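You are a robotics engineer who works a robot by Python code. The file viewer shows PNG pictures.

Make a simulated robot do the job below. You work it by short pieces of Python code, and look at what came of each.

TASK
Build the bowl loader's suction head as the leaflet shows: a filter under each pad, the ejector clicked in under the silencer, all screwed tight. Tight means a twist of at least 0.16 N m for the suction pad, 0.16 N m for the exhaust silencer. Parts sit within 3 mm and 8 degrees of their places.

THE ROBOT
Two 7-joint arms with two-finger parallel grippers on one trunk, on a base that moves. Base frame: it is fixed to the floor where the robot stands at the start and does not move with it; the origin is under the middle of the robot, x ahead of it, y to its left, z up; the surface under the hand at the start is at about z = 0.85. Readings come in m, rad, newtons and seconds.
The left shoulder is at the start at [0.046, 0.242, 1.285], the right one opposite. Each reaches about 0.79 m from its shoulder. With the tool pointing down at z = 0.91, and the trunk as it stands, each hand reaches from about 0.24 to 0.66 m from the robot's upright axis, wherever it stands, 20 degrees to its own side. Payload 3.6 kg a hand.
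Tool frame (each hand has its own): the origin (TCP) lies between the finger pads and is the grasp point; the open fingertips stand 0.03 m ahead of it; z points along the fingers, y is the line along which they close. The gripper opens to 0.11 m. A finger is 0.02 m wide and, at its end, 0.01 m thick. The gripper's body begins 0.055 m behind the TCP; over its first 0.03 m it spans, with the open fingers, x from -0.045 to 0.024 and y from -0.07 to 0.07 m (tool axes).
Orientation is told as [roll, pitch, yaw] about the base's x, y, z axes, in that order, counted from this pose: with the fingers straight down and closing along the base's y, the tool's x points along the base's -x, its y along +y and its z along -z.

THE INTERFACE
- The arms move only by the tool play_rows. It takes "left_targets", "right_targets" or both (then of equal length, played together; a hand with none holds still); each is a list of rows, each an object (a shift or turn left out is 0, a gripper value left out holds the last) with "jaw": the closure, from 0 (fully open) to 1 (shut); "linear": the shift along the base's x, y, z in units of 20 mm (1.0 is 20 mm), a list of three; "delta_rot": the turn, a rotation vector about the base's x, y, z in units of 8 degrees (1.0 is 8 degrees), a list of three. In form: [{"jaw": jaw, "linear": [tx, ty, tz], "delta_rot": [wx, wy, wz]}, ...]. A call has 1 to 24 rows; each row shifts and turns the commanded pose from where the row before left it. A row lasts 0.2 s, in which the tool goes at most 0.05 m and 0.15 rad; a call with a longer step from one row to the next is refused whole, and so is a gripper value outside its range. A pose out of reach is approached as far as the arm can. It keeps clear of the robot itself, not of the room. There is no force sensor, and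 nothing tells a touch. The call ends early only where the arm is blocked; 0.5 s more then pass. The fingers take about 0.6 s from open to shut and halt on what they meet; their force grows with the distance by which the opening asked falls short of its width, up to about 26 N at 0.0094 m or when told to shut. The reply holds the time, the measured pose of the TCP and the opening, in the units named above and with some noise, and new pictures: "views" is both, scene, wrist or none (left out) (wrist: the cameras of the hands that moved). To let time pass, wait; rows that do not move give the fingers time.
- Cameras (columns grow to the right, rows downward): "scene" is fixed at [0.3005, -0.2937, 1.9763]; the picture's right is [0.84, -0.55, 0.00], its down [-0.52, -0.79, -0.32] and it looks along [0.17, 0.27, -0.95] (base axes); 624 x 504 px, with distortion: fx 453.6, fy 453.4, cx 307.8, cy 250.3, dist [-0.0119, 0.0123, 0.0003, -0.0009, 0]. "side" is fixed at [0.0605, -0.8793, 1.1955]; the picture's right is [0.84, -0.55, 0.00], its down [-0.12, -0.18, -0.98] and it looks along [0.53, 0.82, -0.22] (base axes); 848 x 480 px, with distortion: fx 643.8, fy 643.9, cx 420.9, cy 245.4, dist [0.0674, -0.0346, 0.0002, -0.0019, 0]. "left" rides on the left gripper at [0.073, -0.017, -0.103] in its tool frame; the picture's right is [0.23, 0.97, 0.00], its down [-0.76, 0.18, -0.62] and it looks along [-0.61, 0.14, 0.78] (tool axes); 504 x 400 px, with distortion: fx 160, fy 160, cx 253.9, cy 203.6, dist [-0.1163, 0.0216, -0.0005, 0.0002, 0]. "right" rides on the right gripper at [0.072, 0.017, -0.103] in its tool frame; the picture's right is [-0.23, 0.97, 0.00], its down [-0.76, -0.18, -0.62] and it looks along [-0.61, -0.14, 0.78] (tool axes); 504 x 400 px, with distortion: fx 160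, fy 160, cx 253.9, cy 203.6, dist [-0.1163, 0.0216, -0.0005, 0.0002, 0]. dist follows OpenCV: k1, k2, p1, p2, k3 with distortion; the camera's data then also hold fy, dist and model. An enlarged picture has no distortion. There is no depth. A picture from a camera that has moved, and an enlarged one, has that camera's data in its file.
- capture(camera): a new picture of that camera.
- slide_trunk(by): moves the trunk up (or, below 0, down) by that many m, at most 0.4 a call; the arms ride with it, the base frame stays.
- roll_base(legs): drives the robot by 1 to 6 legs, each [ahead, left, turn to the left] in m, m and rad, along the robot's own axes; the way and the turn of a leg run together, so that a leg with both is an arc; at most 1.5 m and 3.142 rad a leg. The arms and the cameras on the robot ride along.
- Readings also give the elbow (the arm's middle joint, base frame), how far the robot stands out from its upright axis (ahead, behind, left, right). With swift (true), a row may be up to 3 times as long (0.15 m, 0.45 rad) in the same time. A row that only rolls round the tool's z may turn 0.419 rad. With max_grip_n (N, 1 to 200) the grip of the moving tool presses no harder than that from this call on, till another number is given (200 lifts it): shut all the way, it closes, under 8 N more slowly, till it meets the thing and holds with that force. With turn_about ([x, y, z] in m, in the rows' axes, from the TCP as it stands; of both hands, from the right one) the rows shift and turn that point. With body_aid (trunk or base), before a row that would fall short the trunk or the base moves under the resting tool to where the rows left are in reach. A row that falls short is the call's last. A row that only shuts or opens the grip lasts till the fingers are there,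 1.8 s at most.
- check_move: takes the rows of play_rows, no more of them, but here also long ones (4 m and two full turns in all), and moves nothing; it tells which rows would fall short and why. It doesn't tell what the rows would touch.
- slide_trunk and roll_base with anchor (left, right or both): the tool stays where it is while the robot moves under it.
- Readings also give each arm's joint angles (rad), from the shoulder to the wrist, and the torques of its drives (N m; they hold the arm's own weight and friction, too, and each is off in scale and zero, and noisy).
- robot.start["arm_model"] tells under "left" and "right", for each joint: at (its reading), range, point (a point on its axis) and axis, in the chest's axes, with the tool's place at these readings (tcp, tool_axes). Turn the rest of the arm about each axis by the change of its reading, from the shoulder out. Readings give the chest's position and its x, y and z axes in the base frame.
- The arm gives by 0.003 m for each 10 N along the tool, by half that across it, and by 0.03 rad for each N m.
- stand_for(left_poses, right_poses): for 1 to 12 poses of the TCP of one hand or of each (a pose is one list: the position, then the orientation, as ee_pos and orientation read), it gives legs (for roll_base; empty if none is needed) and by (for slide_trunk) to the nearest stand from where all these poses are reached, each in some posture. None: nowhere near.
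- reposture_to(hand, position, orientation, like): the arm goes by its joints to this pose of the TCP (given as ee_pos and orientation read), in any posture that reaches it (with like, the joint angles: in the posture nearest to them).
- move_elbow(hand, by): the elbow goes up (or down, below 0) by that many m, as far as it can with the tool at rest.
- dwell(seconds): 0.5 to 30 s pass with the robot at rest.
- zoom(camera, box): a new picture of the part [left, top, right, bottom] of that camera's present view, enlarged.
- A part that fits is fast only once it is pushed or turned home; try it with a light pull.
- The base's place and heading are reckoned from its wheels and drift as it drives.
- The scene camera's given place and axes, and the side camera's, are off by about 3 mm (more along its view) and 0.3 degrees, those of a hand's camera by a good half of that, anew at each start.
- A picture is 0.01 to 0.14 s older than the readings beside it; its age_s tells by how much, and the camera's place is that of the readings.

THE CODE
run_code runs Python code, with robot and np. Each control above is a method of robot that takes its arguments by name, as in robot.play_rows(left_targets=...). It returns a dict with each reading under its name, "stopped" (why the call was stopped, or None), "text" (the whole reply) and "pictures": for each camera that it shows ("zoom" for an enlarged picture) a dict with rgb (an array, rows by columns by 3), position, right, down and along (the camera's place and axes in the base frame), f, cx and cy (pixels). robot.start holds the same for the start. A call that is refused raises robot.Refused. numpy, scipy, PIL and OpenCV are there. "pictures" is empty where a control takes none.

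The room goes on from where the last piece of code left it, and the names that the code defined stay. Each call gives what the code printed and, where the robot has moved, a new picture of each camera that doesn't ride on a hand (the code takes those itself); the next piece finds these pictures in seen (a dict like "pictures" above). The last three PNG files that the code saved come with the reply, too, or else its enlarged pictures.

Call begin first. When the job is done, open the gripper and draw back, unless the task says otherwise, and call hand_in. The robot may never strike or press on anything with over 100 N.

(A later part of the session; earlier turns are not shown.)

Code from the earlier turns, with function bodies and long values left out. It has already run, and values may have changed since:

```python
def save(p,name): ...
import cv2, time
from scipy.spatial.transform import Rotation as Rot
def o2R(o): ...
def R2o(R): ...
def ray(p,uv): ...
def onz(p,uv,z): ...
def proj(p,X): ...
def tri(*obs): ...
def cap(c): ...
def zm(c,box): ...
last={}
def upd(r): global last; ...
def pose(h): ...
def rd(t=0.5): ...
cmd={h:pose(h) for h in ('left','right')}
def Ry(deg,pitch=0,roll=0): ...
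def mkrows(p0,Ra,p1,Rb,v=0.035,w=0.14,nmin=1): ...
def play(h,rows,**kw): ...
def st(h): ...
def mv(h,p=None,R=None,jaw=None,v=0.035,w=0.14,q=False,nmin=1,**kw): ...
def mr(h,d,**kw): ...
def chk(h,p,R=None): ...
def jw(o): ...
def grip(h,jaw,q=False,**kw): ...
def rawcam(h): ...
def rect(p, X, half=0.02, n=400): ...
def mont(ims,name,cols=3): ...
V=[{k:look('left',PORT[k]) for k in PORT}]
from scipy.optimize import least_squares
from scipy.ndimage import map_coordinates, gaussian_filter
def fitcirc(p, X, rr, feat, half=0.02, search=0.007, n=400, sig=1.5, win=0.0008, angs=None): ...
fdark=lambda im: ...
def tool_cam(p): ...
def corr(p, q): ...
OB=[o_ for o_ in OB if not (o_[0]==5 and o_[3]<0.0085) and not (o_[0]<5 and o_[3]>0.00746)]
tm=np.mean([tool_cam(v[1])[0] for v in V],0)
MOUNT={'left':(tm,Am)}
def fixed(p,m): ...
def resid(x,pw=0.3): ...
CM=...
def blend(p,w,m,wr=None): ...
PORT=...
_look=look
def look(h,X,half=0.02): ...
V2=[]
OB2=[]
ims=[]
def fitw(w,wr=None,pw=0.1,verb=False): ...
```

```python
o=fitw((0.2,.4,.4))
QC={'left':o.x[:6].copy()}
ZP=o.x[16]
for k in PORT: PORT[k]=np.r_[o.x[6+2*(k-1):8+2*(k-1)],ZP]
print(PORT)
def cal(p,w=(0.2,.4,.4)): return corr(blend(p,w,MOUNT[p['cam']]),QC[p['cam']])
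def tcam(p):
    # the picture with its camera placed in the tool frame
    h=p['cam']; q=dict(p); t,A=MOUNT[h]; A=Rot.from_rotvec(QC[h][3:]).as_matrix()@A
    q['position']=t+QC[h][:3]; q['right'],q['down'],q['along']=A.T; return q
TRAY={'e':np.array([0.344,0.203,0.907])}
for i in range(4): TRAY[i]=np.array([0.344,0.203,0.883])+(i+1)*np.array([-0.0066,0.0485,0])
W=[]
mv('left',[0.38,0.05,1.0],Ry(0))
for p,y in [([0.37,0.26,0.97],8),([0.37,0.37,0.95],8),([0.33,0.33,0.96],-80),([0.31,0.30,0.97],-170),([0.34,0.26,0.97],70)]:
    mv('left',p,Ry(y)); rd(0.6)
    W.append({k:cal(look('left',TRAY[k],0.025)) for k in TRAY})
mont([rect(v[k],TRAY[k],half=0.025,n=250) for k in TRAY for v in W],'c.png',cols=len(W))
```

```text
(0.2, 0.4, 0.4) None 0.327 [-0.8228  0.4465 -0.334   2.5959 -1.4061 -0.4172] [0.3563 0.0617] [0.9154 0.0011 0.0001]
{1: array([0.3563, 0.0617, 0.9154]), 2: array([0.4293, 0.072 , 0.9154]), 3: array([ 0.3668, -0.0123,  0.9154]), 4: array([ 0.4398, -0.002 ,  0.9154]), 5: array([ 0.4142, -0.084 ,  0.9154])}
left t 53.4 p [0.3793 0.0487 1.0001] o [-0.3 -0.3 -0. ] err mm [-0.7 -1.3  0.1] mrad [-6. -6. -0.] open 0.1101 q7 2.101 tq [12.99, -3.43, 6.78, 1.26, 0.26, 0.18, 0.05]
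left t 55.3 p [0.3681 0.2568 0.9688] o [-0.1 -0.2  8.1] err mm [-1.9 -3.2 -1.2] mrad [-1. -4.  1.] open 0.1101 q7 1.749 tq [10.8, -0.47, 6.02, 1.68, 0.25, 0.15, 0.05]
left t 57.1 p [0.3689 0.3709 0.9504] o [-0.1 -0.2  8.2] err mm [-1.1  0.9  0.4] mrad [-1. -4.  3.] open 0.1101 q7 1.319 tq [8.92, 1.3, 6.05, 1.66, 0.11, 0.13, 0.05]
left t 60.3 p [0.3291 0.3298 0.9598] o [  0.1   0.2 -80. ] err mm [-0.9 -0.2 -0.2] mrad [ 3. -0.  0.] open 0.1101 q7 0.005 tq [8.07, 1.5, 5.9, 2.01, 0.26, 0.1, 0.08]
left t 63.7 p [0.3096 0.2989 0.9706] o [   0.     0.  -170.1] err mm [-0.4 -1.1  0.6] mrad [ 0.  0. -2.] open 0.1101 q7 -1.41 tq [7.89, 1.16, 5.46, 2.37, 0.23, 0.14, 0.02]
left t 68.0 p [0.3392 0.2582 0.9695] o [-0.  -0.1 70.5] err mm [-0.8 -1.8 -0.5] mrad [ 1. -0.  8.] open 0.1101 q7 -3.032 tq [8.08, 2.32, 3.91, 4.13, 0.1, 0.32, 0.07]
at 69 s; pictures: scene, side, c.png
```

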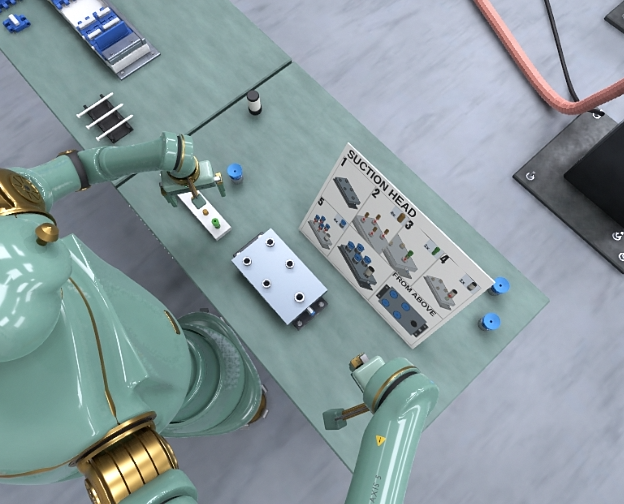

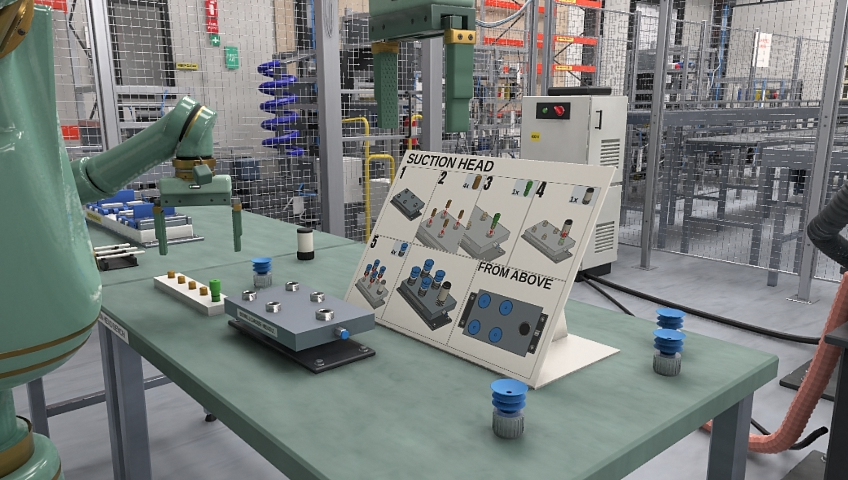

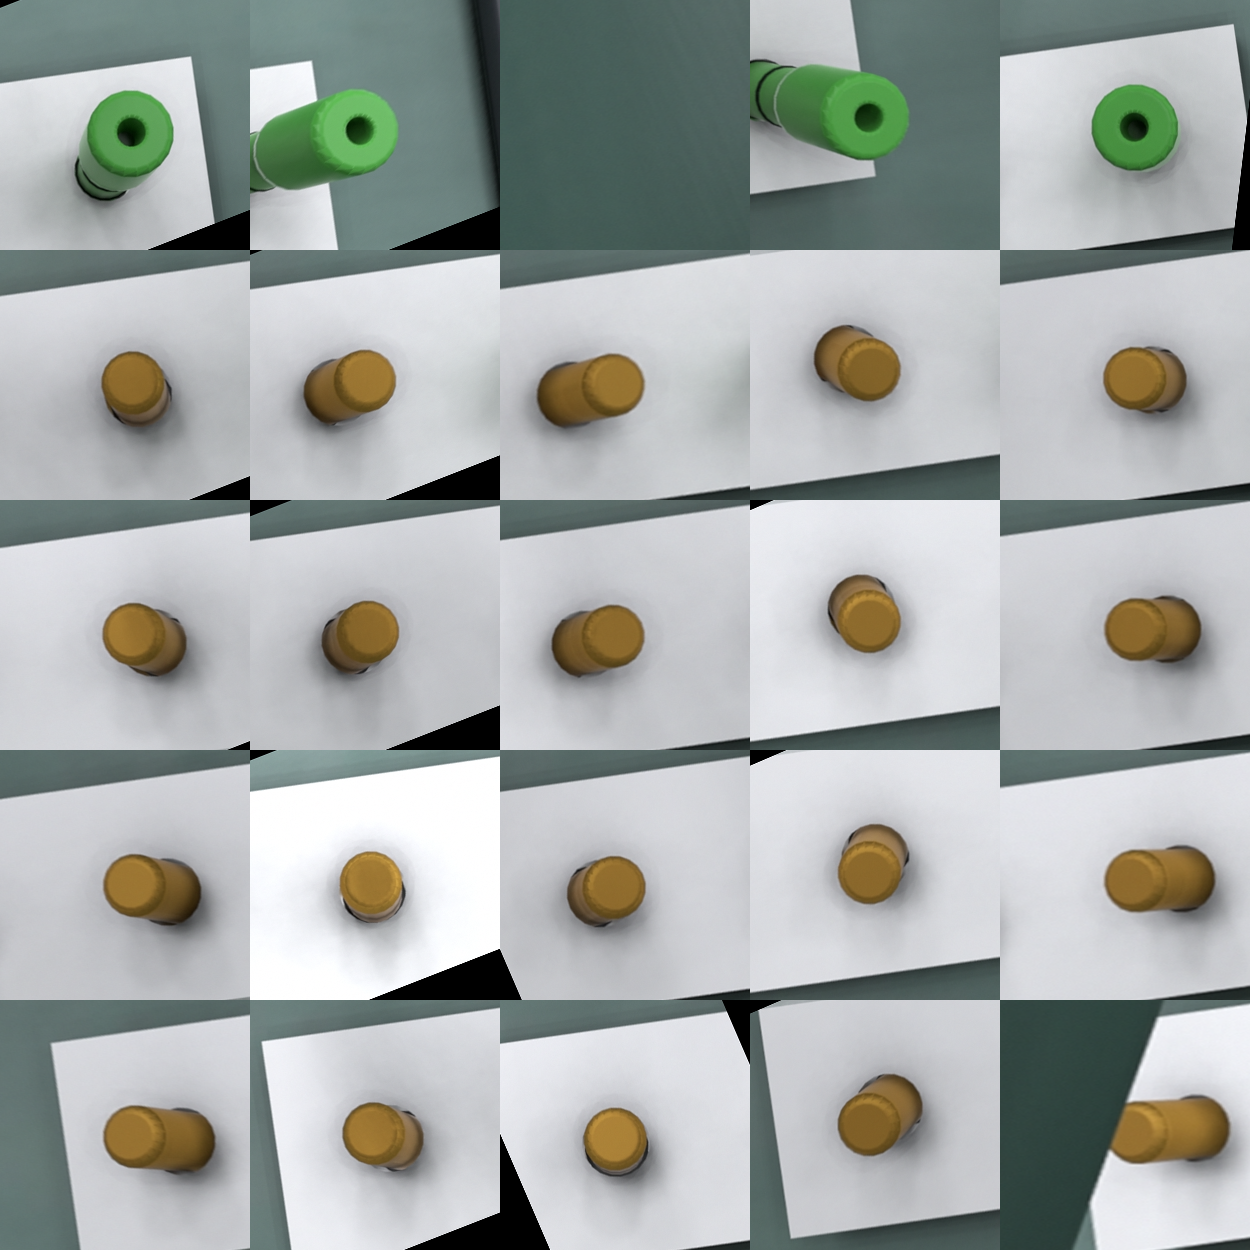

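```python
def spin(h,deg,dz=0,step=20,q=False,jaw=None,**kw):
    # turn about the vertical (positive = counter-clockwise from above)
    n=int(np.ceil(abs(deg)/step)); rows=[{'delta_rot':[0,0,deg/n/8],'linear':[0,0,dz/n/0.02]} for i in range(n)]
    if jaw is not None: rows[0]['jaw']=jaw
    r=play(h,rows,**kw); cmd[h]=(cmd[h][0]+[0,0,dz],Rot.from_euler('z',deg,degrees=True).as_matrix()@cmd[h][1])
    if not q: st(h)
    return r
spin('left',298)
fyel=lambda im:-(im[...,0]-im[...,2])
def farangs(p,X,w=100):
    d=X[:2]-p['position'][:2]; a=np.arctan2(-d[0],-d[1])
    return a+np.radians(np.linspace(-w,w,60))
for k in TRAY:
    obs=[];rs=[]
    for j,v in enumerate(W):
        if (k,j) in [('e',2),(3,4)]: continue
        p=v[k]
        if k=='e': C,r,res,im=fitcirc(p,TRAY[k],(0.0025,0.0033),lambda im:im[...,1],search=0.005,win=0.0004)
        else: C,r,res,im=fitcirc(p,TRAY[k],(0.0057,0.0066),fyel,search=0.004,angs=farangs(p,TRAY[k],85),win=0.0005)
        obs.append((p,proj(p,C)[0])); rs.append((round(r*1000,2),round(res*1000,2)))
    X,e=tri(*obs); print(k,X,e,np.array(rs).T); TRAY[k]=X
print(last['text'])
```

```text
left t 71.9 p [0.3387 0.2592 0.9702] o [0.2 0.1 8.4] err mm [-1.3 -0.8  0.2] mrad [3. 1. 6.] open 0.1101 q7 1.878 tq [8.28, 2.91, 5.74, 3.09, 0.22, 0.29, -0.02]
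e [0.3442 0.2012 0.9022] [0.45, 0.33, 0.56, 0.47] [[2.87 2.8  2.85 2.86]
 [0.02 0.02 0.02 0.01]]
0 [0.3369 0.2507 0.8783] [0.38, 0.43, 0.76, 0.62, 0.38] [[6.18 6.11 6.05 6.2  6.15]
 [0.02 0.03 0.02 0.03 0.02]]
1 [0.3299 0.3002 0.8782] [0.4, 0.31, 0.67, 0.6, 0.4] [[6.16 6.15 6.12 6.24 6.08]
 [0.02 0.03 0.02 0.02 0.02]]
2 [0.3229 0.3497 0.8784] [0.36, 0.44, 0.69, 0.7, 0.41] [[6.11 6.16 6.17 6.25 6.03]
 [0.02 0.03 0.02 0.02 0.02]]
3 [0.3158 0.3993 0.878 ] [0.18, 0.67, 0.77, 0.74] [[6.09 6.14 6.24 6.21]
 [0.02 0.02 0.02 0.02]]
t: 71.9
left_ee_pos: [0.3387, 0.2592, 0.9702]
left_orientation: [0.003, 0.001, 0.146]
left_opening: 0.1101
left_joint angles: [0.703, 1.007, -0.942, 2.224, 1.777, -2.061, 1.878]
left_joint torques: [8.28, 2.91, 5.74, 3.09, 0.22, 0.29, -0.02]
left_elbow: [0.17, 0.4915, 1.1465]
right_ee_pos: [0.4006, -0.3503, 1.2]
right_orientation: [-0.003, -0.001, 0.001]
right_opening: 0.1098
right_joint angles: [2.698, 1.026, -2.55, 1.957, -1.646, 1.684, -3.014]
right_joint torques: [7.68, -6.22, 8.41, -4.21, -0.09, 0.03, -0.04]
right_elbow: [0.1547, -0.4996, 1.4259]
left joints allow a turn about the tool's z of: [5.061, -1.047]
trunk travel left (down, up): [-0.4, 0.363]
robot x, y, heading: [0.0031, 0.0017, -0.002]
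stands out: [0.446, 0.27, 0.566, 0.578]
chest position: [0.0262, -0.0002, 1.2875]
chest axes: [[0.9973, 0.0, -0.0731], [0.0, 1.0, 0.0001], [0.0731, -0.0001, 0.9973]]
at 72 s; pictures: scene, side
```

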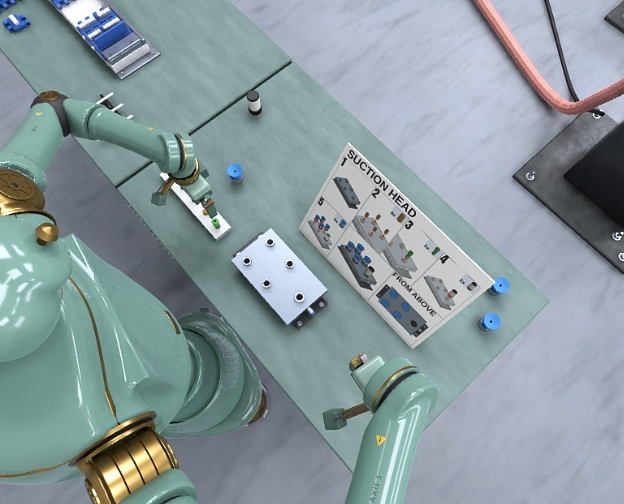

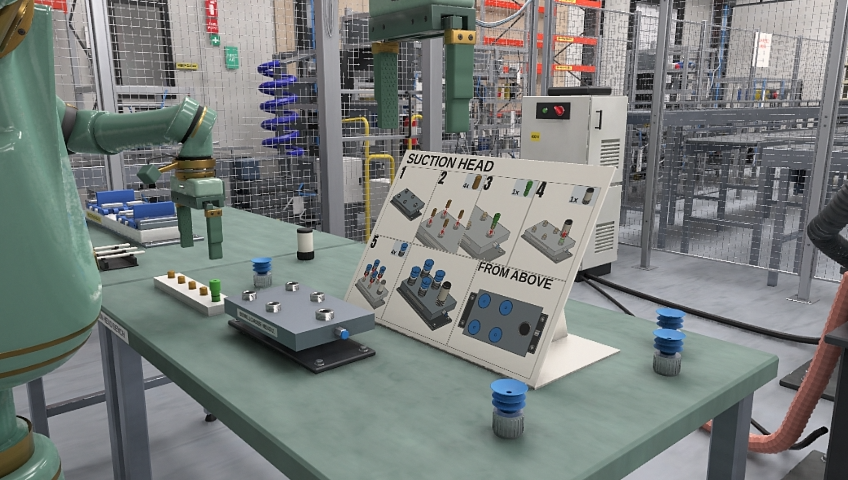

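```python
def unrect(X,half,n,uv):
    s=2*half/n; c0=(n-1)/2; return np.array([X[0]-(uv[1]-c0)*s,X[1]-(uv[0]-c0)*s,X[2]])
Xe=[0.344,0.203,0.907]
print(tri(*[(W[j]['e'],proj(W[j]['e'],unrect(Xe,0.025,250,uv))[0]) for j,uv in [(0,(191,57)),(1,(61,61)),(4,(233,25))]]))
X3=np.array([0.344,0.203,0.883])+4*np.array([-0.0066,0.0485,0])
print(tri(*[(W[j][3],proj(W[j][3],unrect(X3,0.025,250,uv))[0]) for j,uv in [(0,(51,43)),(1,(12,41))]]))
grip('left',jw(0.013))
def tlook(h,Xt,half=0.02):
    P,R=pose(h); return look(h,P+R@np.array(Xt),half)
def mark(p,pts,col=(255,0,0),lines=False,im=None):
    im=p['rgb'].copy() if im is None else im; uv=proj(p,pts)
    if lines: cv2.polylines(im,[np.rint(uv*16).astype(np.int32)],False,col,1,cv2.LINE_AA,4)
    else:
        for u in uv: cv2.circle(im,tuple(np.rint(u*16).astype(int).tolist()),32,col,-1,cv2.LINE_AA,4)
    return im
z=tlook('left',[0,0,0.025],0.02); g=last['left_opening']/2
im=mark(tcam(z),np.array([[x,y,zz] for x in (-.01,.01) for y in (-g,g) for zz in (0.03,0.0)]))
z2=look('side',pose('left')[0],0.06)
mont([im],'a.png'); save(z2,'b.png')
```

```text
(array([0.372 , 0.18  , 0.8661]), [0.53, 0.41, 0.37])
(array([0.337 , 0.4262, 0.8679]), [0.32, 0.32])
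left t 72.9 p [0.339  0.2597 0.9702] o [-0.1 -0.2  8.4] err mm [-1.  -0.3  0.2] mrad [-1. -4.  7.] open 0.0131 q7 1.868 tq [8.17, 2.9, 5.58, 3.12, 0.22, 0.28, -0.01]
at 73 s; pictures: scene, side, a.png, b.png
```

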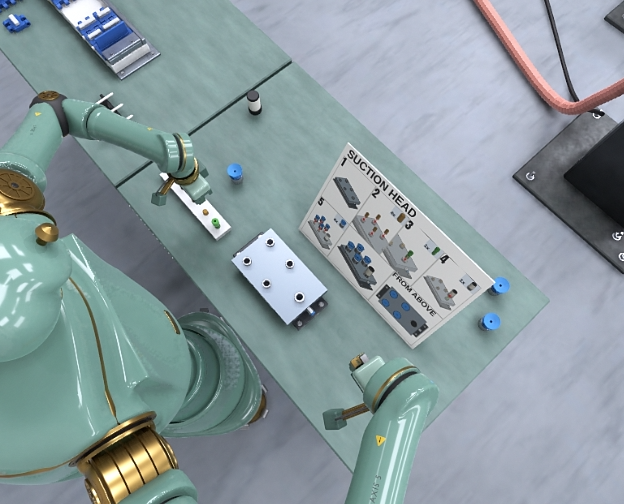

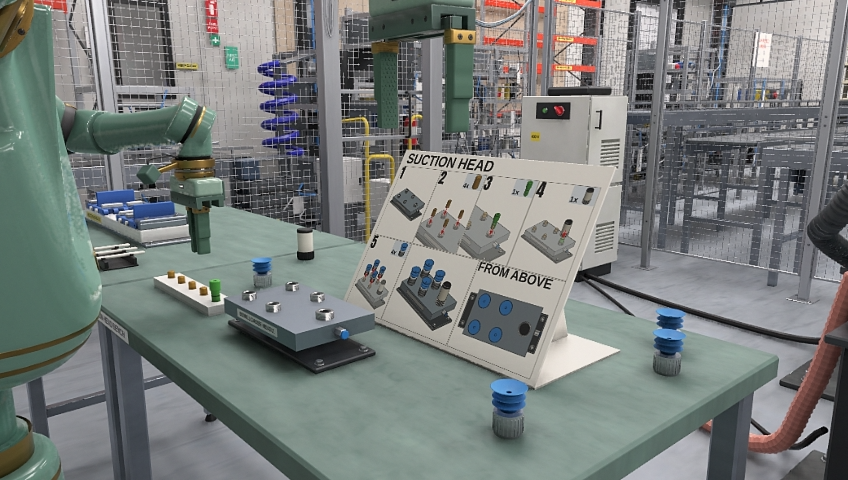

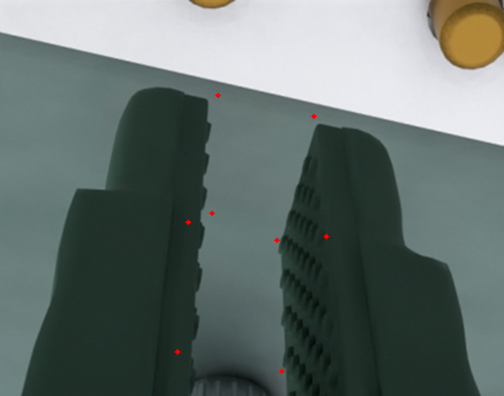

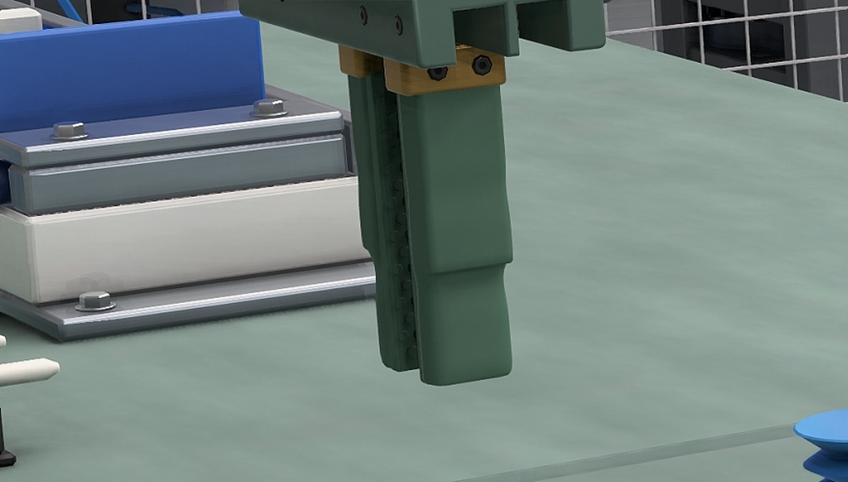

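```python
o=fitw((0,.5,.5)); QC['left']=o.x[:6].copy(); ZP=o.x[16]
for k in PORT: PORT[k]=np.r_[o.x[6+2*(k-1):8+2*(k-1)],ZP]
def cal(p,w=(0,.5,.5)): return corr(blend(p,w,MOUNT[p['cam']]),QC[p['cam']])
def est(p):
    # best guess of the true tool pose, from a calibrated picture
    t=tcam(p); A=np.stack([p['right'],p['down'],p['along']],1); At=np.stack([t['right'],t['down'],t['along']],1)
    R=A@At.T; return p['position']-R@t['position'],R
def see_filter(X):
    p=cal(look('left',X,0.015)); P,R=est(p)
    C,r,res,im=fitcirc(p,X,(0.0059,0.0067),fyel,search=0.004,angs=farangs(p,X,85),win=0.0005)
    print('filter',C,'r',round(r*1000,2),round(res*1000,2),'tcp',P,'off mm',np.round((C-P)*1000,2))
    return C,P,p,im
Y0=8
X=TRAY[0]
mv('left',[X[0]+0.001,X[1]+0.001,0.925],Ry(Y0),jaw=jw(0.028)); rd(0.6)
C,P,p,im=see_filter(X); mont([p,im],'a.png')
```

```text
(0, 0.5, 0.5) None 0.365 [-0.9304  0.3651 -0.8319  2.925  -0.1018 -1.5466] [0.356  0.0616] [ 0.9152  0.001  -0.0001]
left t 73.9 p [0.3388 0.2496 0.9242] o [-0.   0.1  8.3] err mm [ 0.9 -2.1 -0.8] mrad [-0.  1.  5.] open 0.0281 q7 1.792 tq [7.95, 2.87, 5.54, 3.86, 0.12, 0.31, 0.05]
filter [0.3372 0.2503 0.8783] r 6.34 0.02 tcp [0.3384 0.2504 0.9237] off mm [ -1.22  -0.15 -45.43]
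at 74 s; pictures: scene, side, a.png
```

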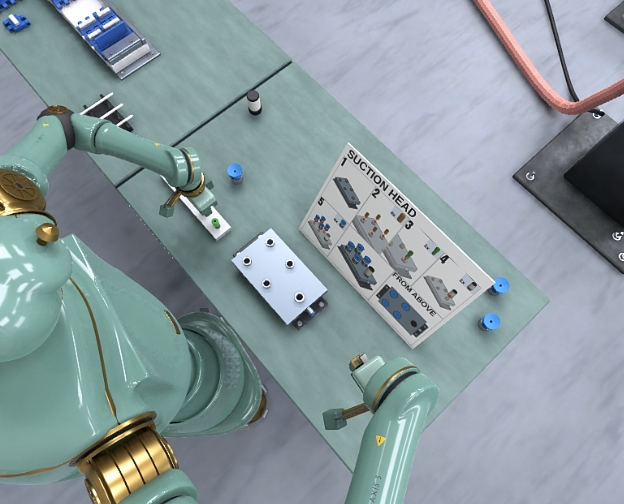

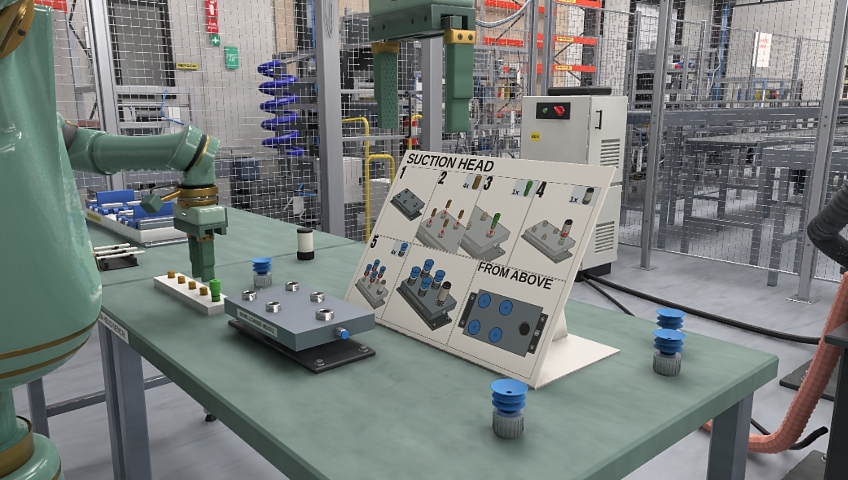

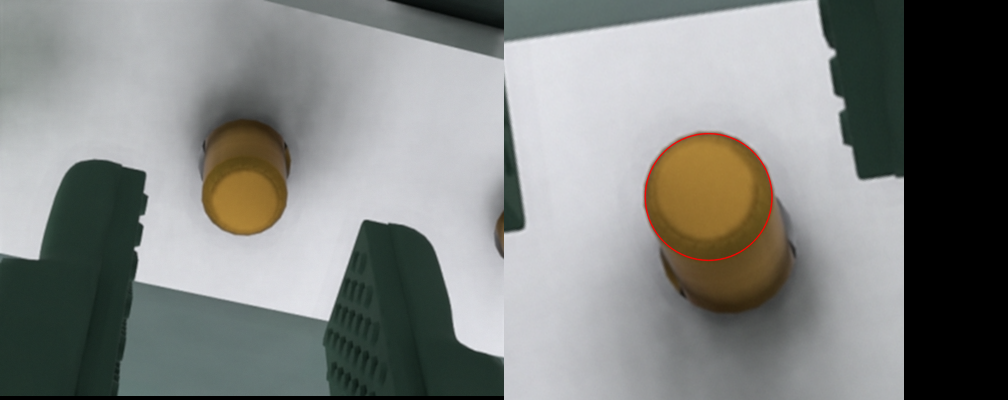

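```python
mr('left',[-0.0012,-0.0001,0.9005-P[2]],v=0.01); rd(0.6)
C,P,p,im=see_filter(X); z2=look('side',X+[0,0,0.0],0.04); mont([p,im],'a.png'); save(z2,'b.png')
```

```text
left t 75.4 p [0.3367 0.2518 0.9012] o [ 0.  -0.1  8.3] err mm [ 0.   0.2 -0.6] mrad [ 0. -1.  5.] open 0.0281 q7 1.737 tq [7.77, 3.04, 5.27, 4.05, 0.13, 0.29, 0.0]
filter [0.3362 0.2512 0.8783] r 6.34 0.03 tcp [0.3362 0.2521 0.9009] off mm [ -0.01  -0.87 -22.58]
at 76 s; pictures: scene, side, a.png, b.png
```

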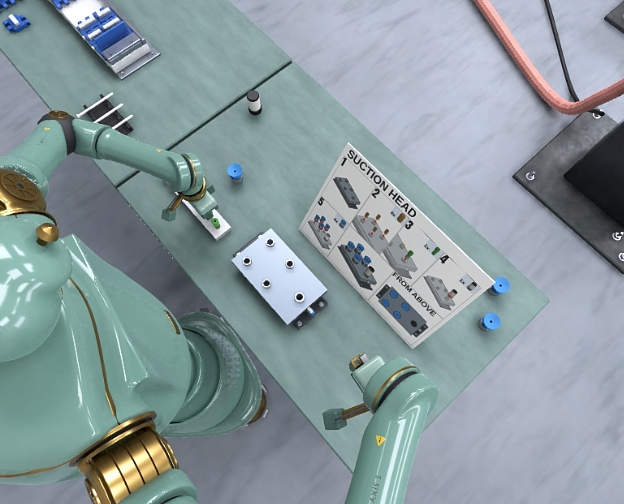

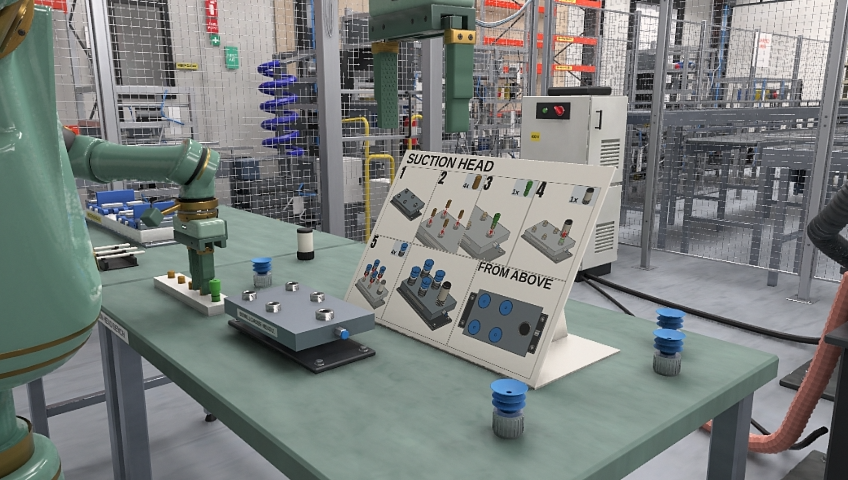

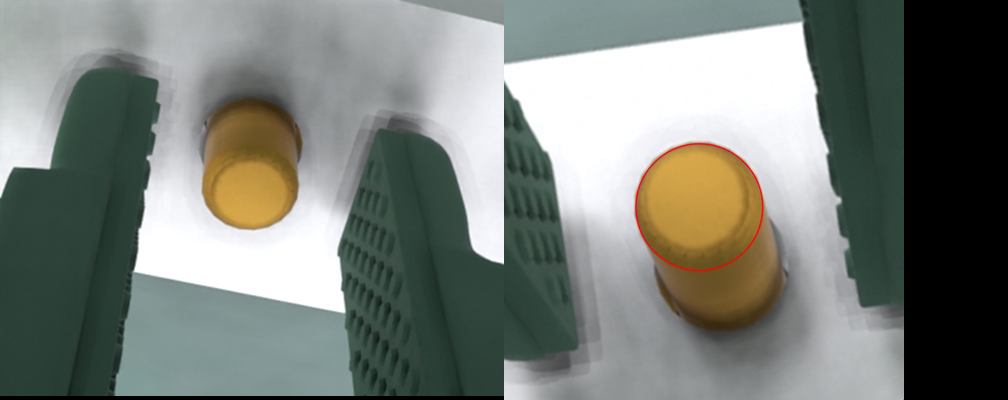

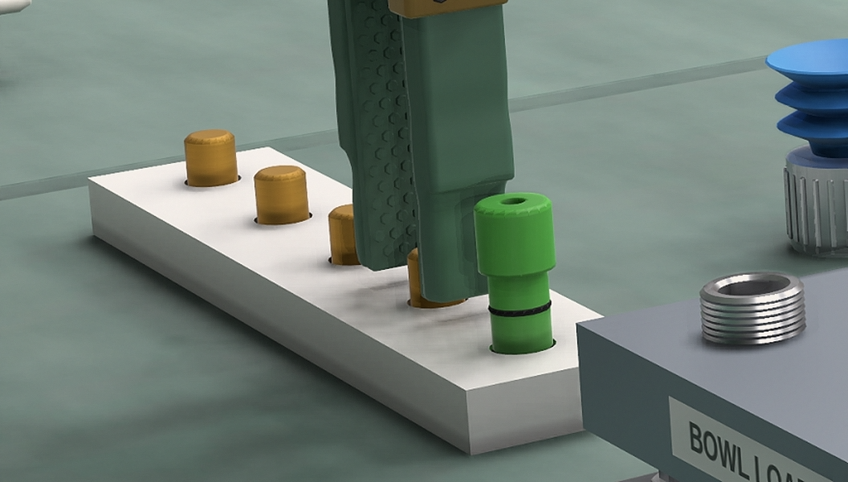

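```python
mr('left',[0.0001,-0.0007,-0.001],v=0.01); rd(0.5)
C,P,p,im=see_filter(X)
grip('left',1.0,max_grip_n=15); 
p1=cal(look('left',X,0.015))
mr('left',[0,0,0.03],v=0.006); mr('left',[0,0,0.045],v=0.02); rd(0.5)
p2=cal(tlook('left',[0,0,0.035],0.02)); z2=look('side',pose('left')[0]+[0,0,-0.045],0.03)
mont([p1,p2],'a.png'); save(z2,'b.png')
```

```text
left t 76.4 p [0.3365 0.2503 0.9007] o [ 0.  -0.1  8.3] err mm [-0.3 -0.6 -0.1] mrad [ 0. -1.  5.] open 0.0281 q7 1.737 tq [7.72, 2.13, 5.17, 3.82, 0.16, 0.28, 0.01]
filter [0.337  0.2503 0.8783] r 6.39 0.03 tcp [0.336  0.25   0.9009] off mm [  1.     0.3  -22.58]
left t 78.1 p [0.3365 0.2499 0.9008] o [ 0.  -0.1  8.3] err mm [-0.3 -1.   0. ] mrad [ 0. -1.  5.] open 0.0119 q7 1.74 tq [7.51, 2.75, 5.09, 4.02, 0.26, 0.31, 0.0]
left t 79.4 p [0.3365 0.2505 0.9297] o [-0.   0.1  8.3] err mm [-0.3 -0.4 -1.1] mrad [-0.  1.  5.] open 0.0118 q7 1.813 tq [8.47, 2.0, 5.16, 3.26, 0.21, 0.17, 0.05]
left t 80.4 p [0.3343 0.2504 0.9747] o [-0.   0.1  8.3] err mm [-2.5 -0.5 -1.1] mrad [-0.  1.  5.] open 0.0119 q7 1.923 tq [8.98, 1.74, 5.18, 2.68, 0.26, 0.19, 0.01]
at 81 s; pictures: scene, side, a.png, b.png
```

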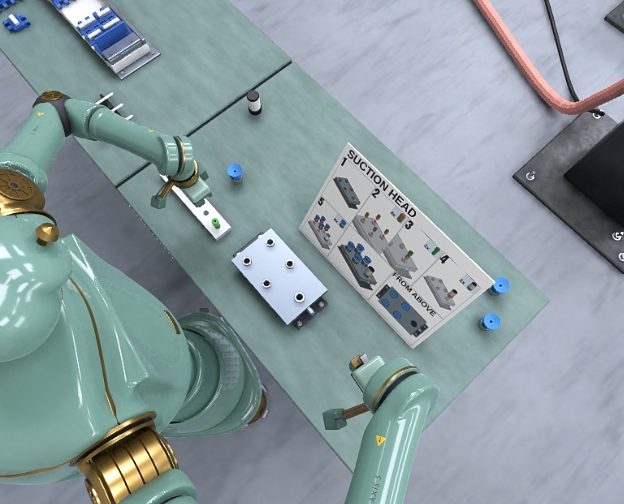

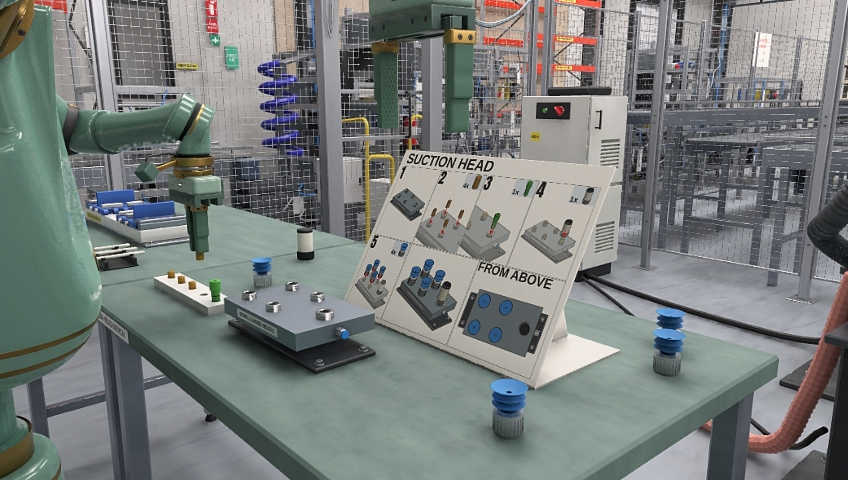

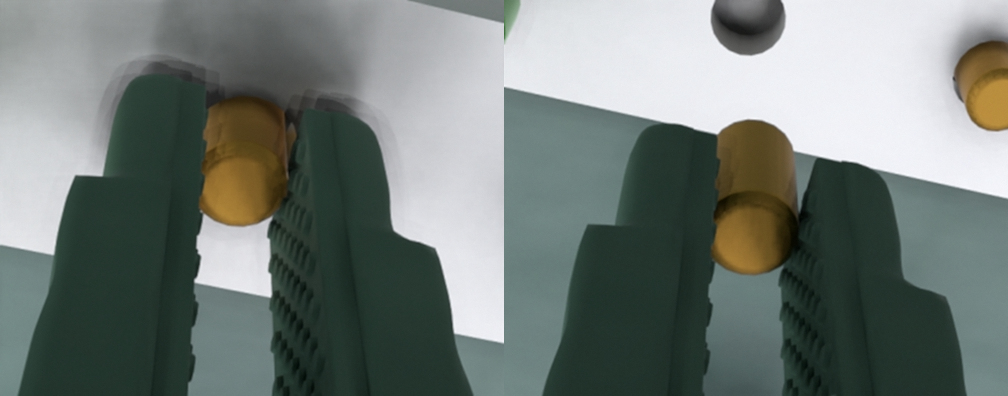

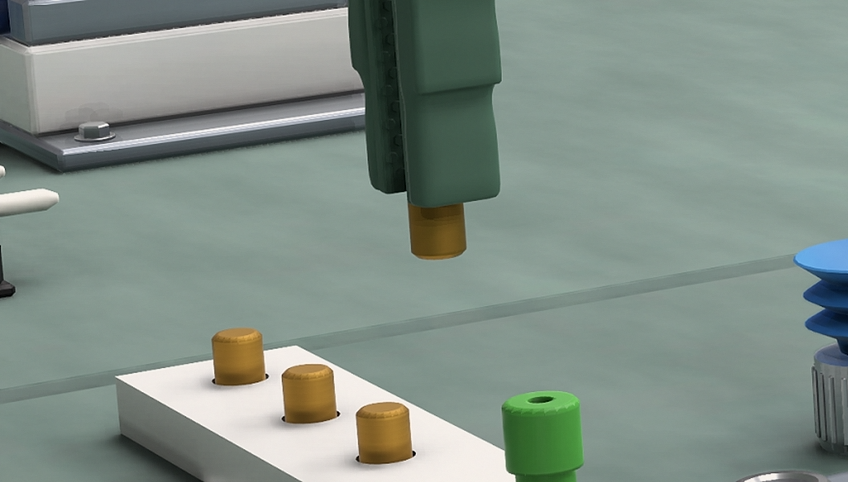

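```python
def held_filter(zt=0.0226):
    t=tcam(tlook('left',[0,0,0.033],0.015)); X=np.array([0,0,zt])
    C,r,res,im=fitcirc(t,X,(0.0059,0.0067),fyel,search=0.003,angs=farangs(t,X,65),win=0.0005)
    Xb=np.array([0,0,zt+0.0195]); Cb,rb,resb,imb=fitcirc(t,Xb,(0.0059,0.0067),fyel,search=0.003,angs=farangs(t,Xb,75)+np.pi,win=0.0005)
    print('held top',C*1000,round(r*1000,2),'bottom',Cb*1000,round(rb*1000,2)); return C,Cb,im,imb
def fix(h='left',ks=(1,2,3,4,5),verb=True):
    # true tool pose from the ports in view
    obs=[]
    for k in ks:
        p=cal(look(h,PORT[k],0.018))
        for typ,rr,f in (((0,(0.0066,0.0073),fdark),(1,(0.0076,0.0084),lambda im:im.mean(2))) if k<5 else ((1,(0.008,0.0087),lambda im:im.mean(2)),)):
            X=PORT[k]-[0,0,0.001*(1-typ)]
            C,r,res,im=fitcirc(p,X,rr,f,search=0.003,win=0.0005)
            if res<0.00005 and rr[0]<r<rr[1] and np.linalg.norm(C-X)<0.003: obs.append((k,p,proj(p,C)[0],X))
    def mod(p,x):
        q=dict(p); q['position']=p['position']+x[:3]; dR=Rot.from_rotvec(x[3:]).as_matrix()
        for a in ('right','down','along'): q[a]=dR@p[a]
        return q
    f=lambda x:np.r_[np.concatenate([(onz(mod(p,x),uv,X[2])-X)[:2] for k,p,uv,X in obs])/0.00012,x[:3]/0.0005,x[3:]/0.0015]
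    o=least_squares(f,np.zeros(6),x_scale=0.001,loss='soft_l1')
    P,R=est(mod(obs[0][1],o.x))
    if verb: print('fix',[k for k,*_ in obs],'shift',np.round(o.x*1000,2),'rms',round(np.std(o.fun[:-6])*0.12,2),'P',P)
    return P,R
Ct,Cb,im,imb=held_filter(); mont([im,imb],'a.png')
k=2
mv('left',[PORT[k][0],PORT[k][1],0.976]); mv('left',[PORT[k][0],PORT[k][1],0.963],v=0.01); rd(0.6)
P,R=fix(); tip=P+R@np.array([Ct[0],0,0.0435]); print('tip-port',(tip-PORT[k])*1000)
p=cal(look('left',PORT[k],0.02)); save(p,'b.png'); z2=look('side',PORT[k],0.02); save(z2,'c.png')
```

```text
held top [-0.5857 -0.3062 22.6   ] 6.18 bottom [ 0.8283 -0.4828 42.1   ] 6.1
left t 82.6 p [0.4289 0.0702 0.9763] o [0.1 0.1 8.3] err mm [-0.4 -1.8  0.3] mrad [2. 1. 5.] open 0.0119 q7 2.142 tq [13.0, -3.27, 6.05, 3.5, 0.16, 0.28, 0.03]
left t 83.6 p [0.4287 0.071  0.9624] o [-0.   0.1  8.3] err mm [-0.6 -1.  -0.6] mrad [-0.  1.  5.] open 0.0119 q7 2.101 tq [13.65, -3.1, 5.73, 3.92, 0.24, 0.23, 0.04]
fix [1, 3, 3, 4, 4, 5] shift [-0.56  0.09  0.58 -0.37 -0.11  0.03] rms 0.04 P [0.4284 0.0713 0.963 ]
tip-port [-0.2993 -0.6495  4.2657]
at 84 s; pictures: scene, side, a.png, b.png, c.png
```

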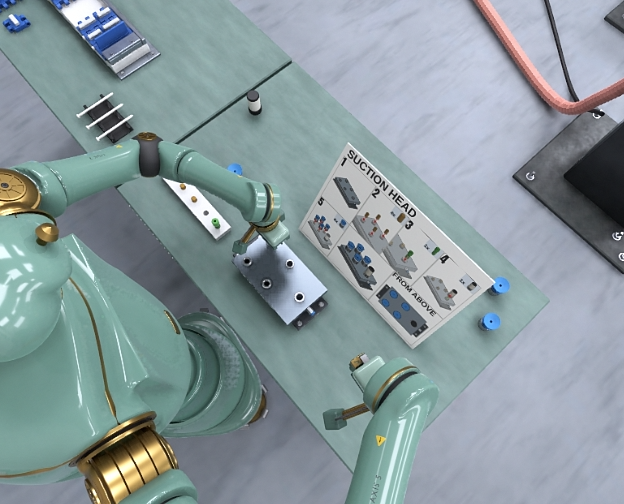

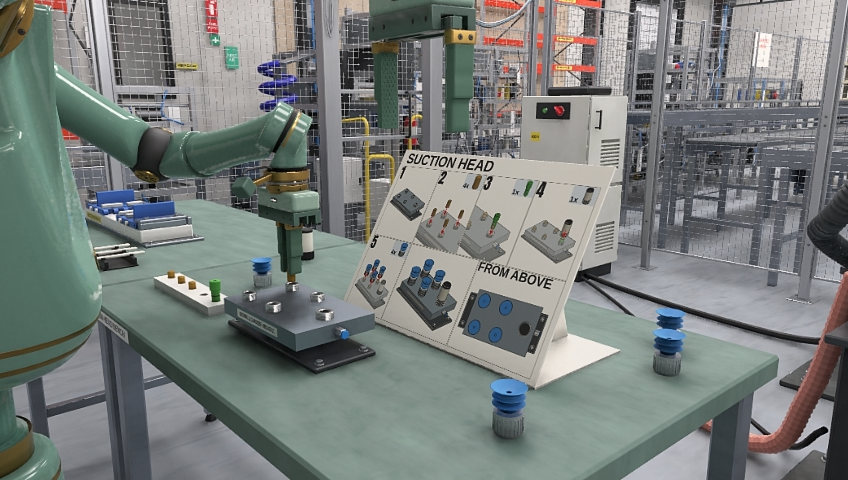

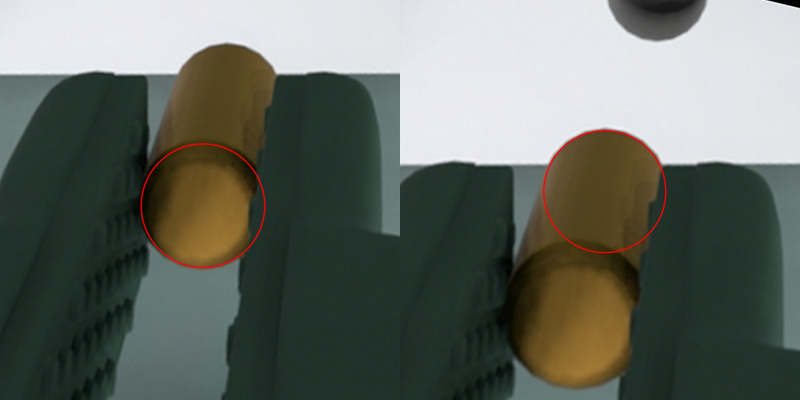

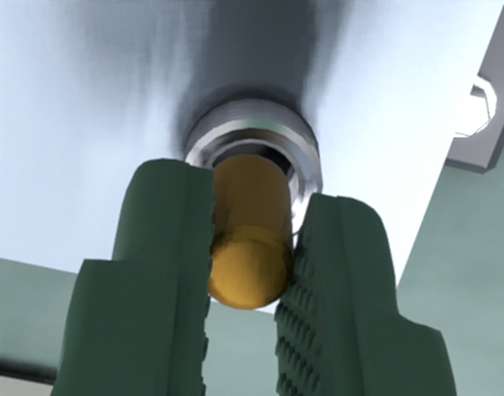

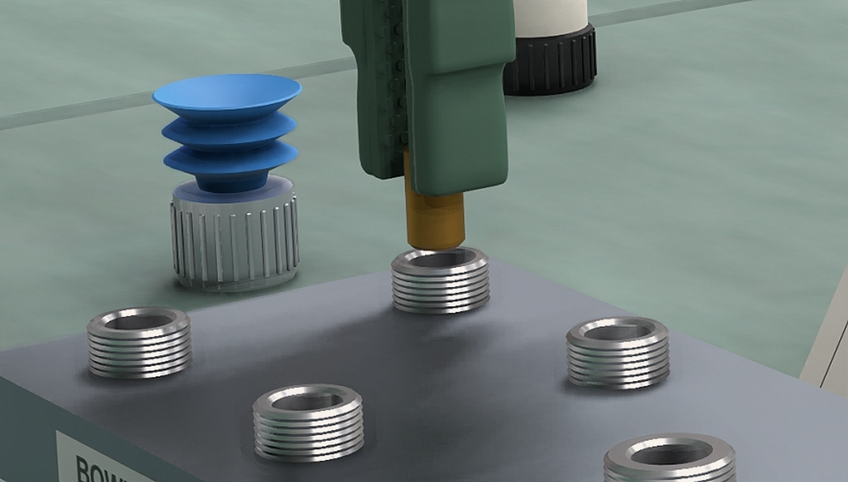

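```python
def vrect(p,X,hw=0.02,up=0.03,dn=0.015,s=0.0001):
    d=X[:2]-p['position'][:2]; d/=np.linalg.norm(d); e=np.array([d[1],-d[0],0])
    a=np.arange(-hw,hw+s/2,s); b=np.arange(up,-dn-s/2,-s); B,A=np.meshgrid(b,a,indexing='ij')
    P=X+A.reshape(-1,1)*e+B.reshape(-1,1)*np.array([0,0,1.])
    uv=proj(p,P).astype(np.float32).reshape(len(b),len(a),2)
    return cv2.remap(p['rgb'],uv[...,0],uv[...,1],cv2.INTER_CUBIC),a,b,e
def edges(im,a,rows,feat,lo,hi):
    f=gaussian_filter(feat(im[rows].astype(float)),1).mean(0); g=np.gradient(gaussian_filter(f,1))
    L=np.where((a>lo[0])&(a<lo[1]))[0]; Rr=np.where((a>hi[0])&(a<hi[1]))[0]
    return a[L[np.argmax(g[L])]],a[Rr[np.argmin(g[Rr])]]
SOFF={}
zs=look('side',PORT[2],0.02)
ims=[]
for k in PORT:
    z_=look('side',PORT[k],0.02); im,a,b,e=vrect(z_,PORT[k]); ims.append(im)
mont(ims,'a.png',cols=3)
mr('left',[0.0015,0.0012,-0.002],v=0.01); rd(0.6)
P,R=fix(); tip=P+R@np.array([0.0006,-0.00045,0.0435]); print('tip-port',(tip-PORT[2])*1000)
p=cal(look('left',PORT[2],0.02)); save(p,'b.png'); z2=look('side',PORT[2],0.02); save(z2,'c.png')
```

```text
left t 84.7 p [0.431  0.0726 0.9618] o [-0.   0.1  8.3] err mm [ 0.2 -0.6  0.8] mrad [-0.  1.  5.] open 0.0119 q7 2.087 tq [13.13, -3.88, 5.85, 3.9, 0.12, 0.31, 0.03]
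fix [1, 3, 3, 4, 5] shift [-0.09  0.2  -0.01 -0.55 -0.15 -0.04] rms 0.05 P [0.4307 0.0724 0.9614]
tip-port [ 0.8535 -0.204   2.6432]
at 85 s; pictures: scene, side, a.png, b.png, c.png
```

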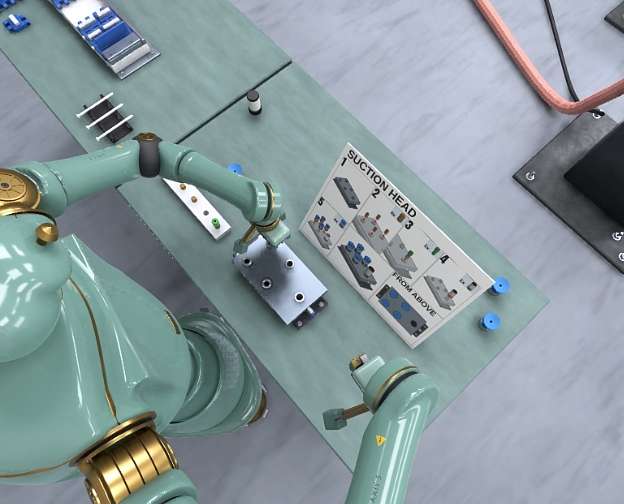

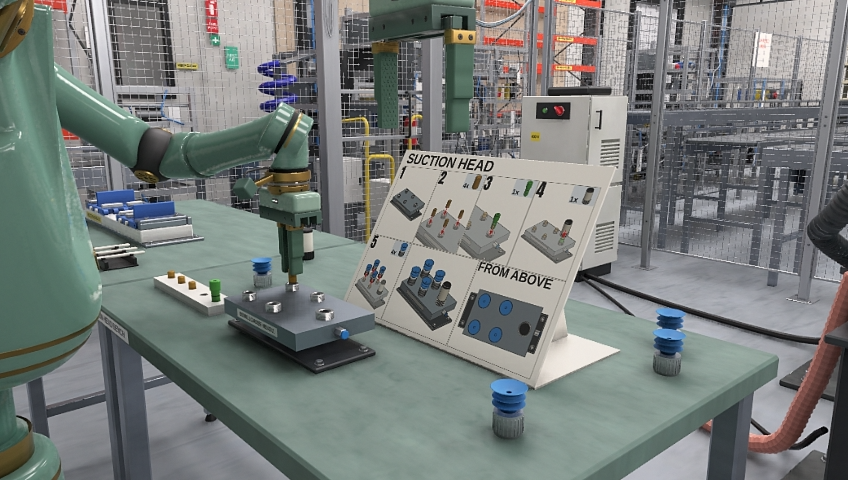

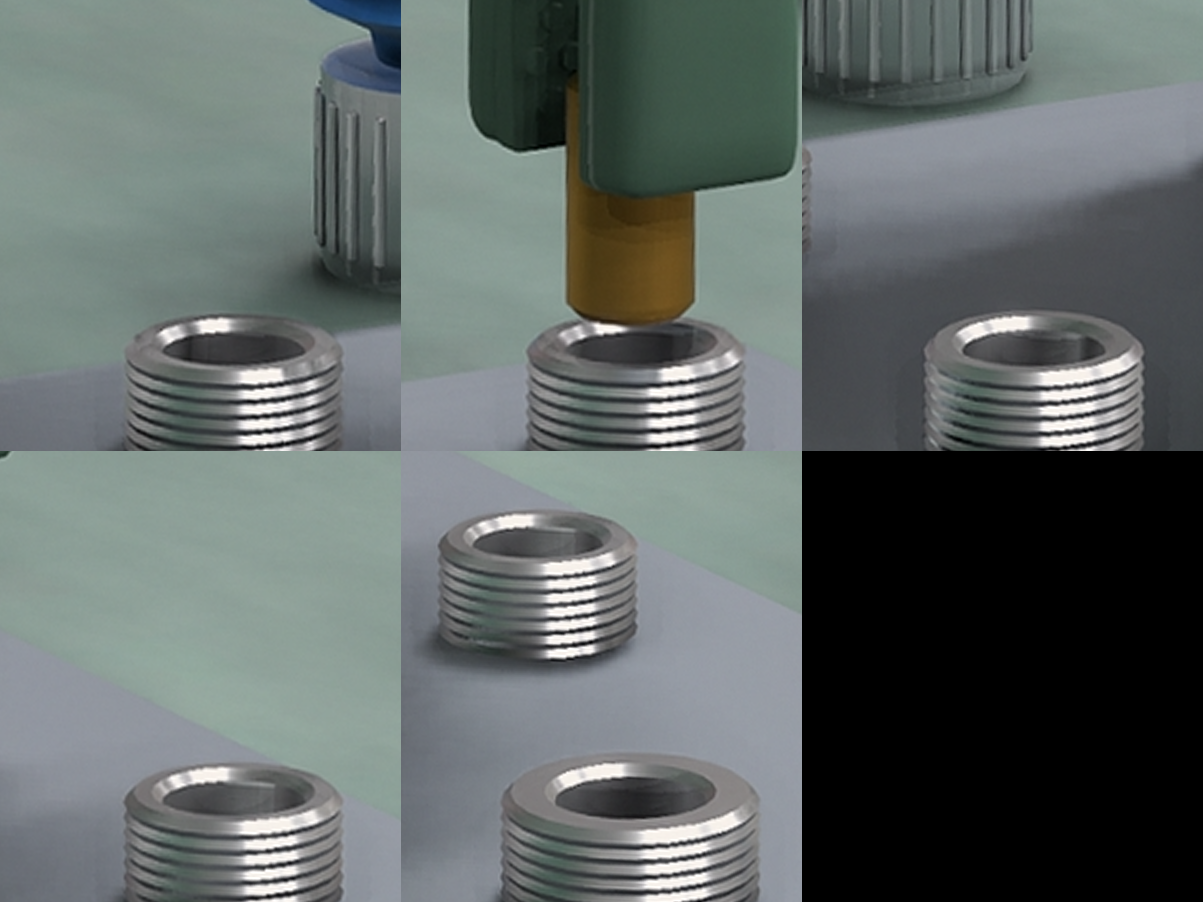

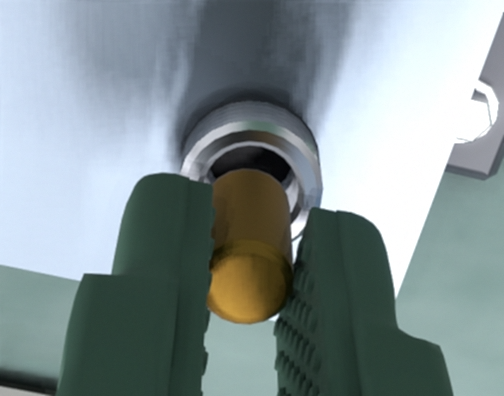

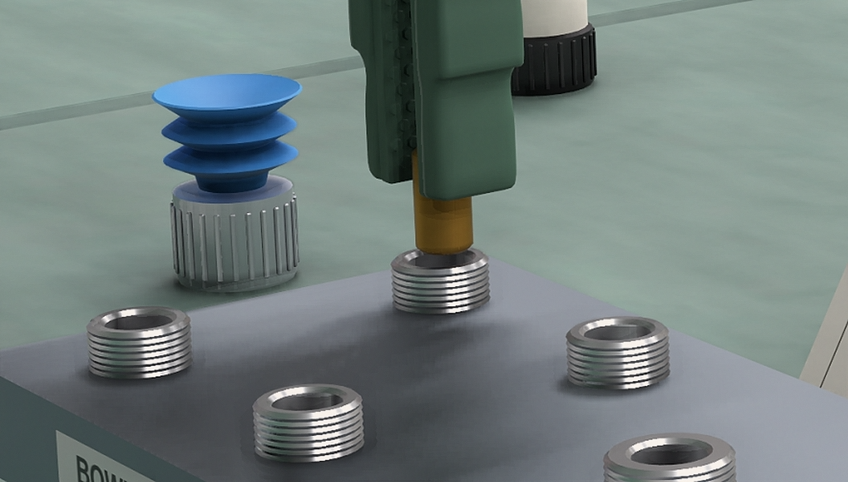

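```python
SOFF={1:0.0034,2:0.0035,3:0.00325,4:0.00335,5:0.003}
def sideport(k,up=0.03,dn=0.015,hw=0.02):
    X=PORT[k]; z_=look('side',X+[0,0,(up-dn)/2-0.004],max(0.02,(up+dn)/2+0.002,hw))
    d=X[:2]-z_['position'][:2]; d/=np.linalg.norm(d); e=np.array([d[1],-d[0],0])
    return vrect(z_,X+e*SOFF[k]+[0,0,-0.0045],hw,up,dn)
def side_filter(k,h0,h1):
    im,a,b,e=sideport(k); rows=np.where((b>h0)&(b<h1))[0]
    l,r=edges(im,a,rows,lambda im:im[...,0]-im[...,2],(-0.01,-0.003),(0.003,0.01))
    print('side: centre mm',round((l+r)*500,2),'width',round((r-l)*1000,1)); return (l+r)/2,e,im
tipf=np.array([0.0006,-0.00045,0.0435])
mr('left',[-0.0006,0.0002,-0.002],v=0.002); rd(0.5)
P,R=fix(); print('tip-port',(P+R@tipf-PORT[2])*1000); s,e,im1=side_filter(2,0.004,0.008)
mr('left',[0,0,-0.004],v=0.001); rd(0.5)
P,R=fix(); print('tip-port',(P+R@tipf-PORT[2])*1000); s,e,im2=side_filter(2,0.004,0.007)
p=cal(look('left',PORT[2],0.02)); mont([im1,im2,p],'a.png')
```

```text
left t 86.2 p [0.4293 0.072  0.9601] o [-0.   0.1  8.3] err mm [-0.9 -1.4  1.1] mrad [-0.  1.  5.] open 0.0119 q7 2.089 tq [13.09, -3.12, 5.8, 4.04, 0.12, 0.33, -0.01]
fix [1, 3, 3, 4, 4, 5] shift [-0.06  0.1   0.27 -0.6  -0.49 -0.4 ] rms 0.04 P [0.4289 0.0728 0.9601]
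tip-port [-0.9319  0.2839  1.3419]
side: centre mm -0.65 width 12.7
left t 87.7 p [0.4297 0.0721 0.955 ] o [-0.   0.1  8.3] err mm [-0.5 -1.3  0. ] mrad [-0.  1.  5.] open 0.0119 q7 2.072 tq [13.19, -3.79, 5.6, 3.78, 0.15, 0.24, 0.06]
fix [1, 3, 3, 4, 5] shift [-0.14  0.14  0.11 -0.49 -0.3  -0.85] rms 0.04 P [0.4298 0.0726 0.9553]
tip-port [-0.0479  0.0691 -3.3663]
side: centre mm 0.3 width 12.8
at 88 s; pictures: scene, side, a.png
```

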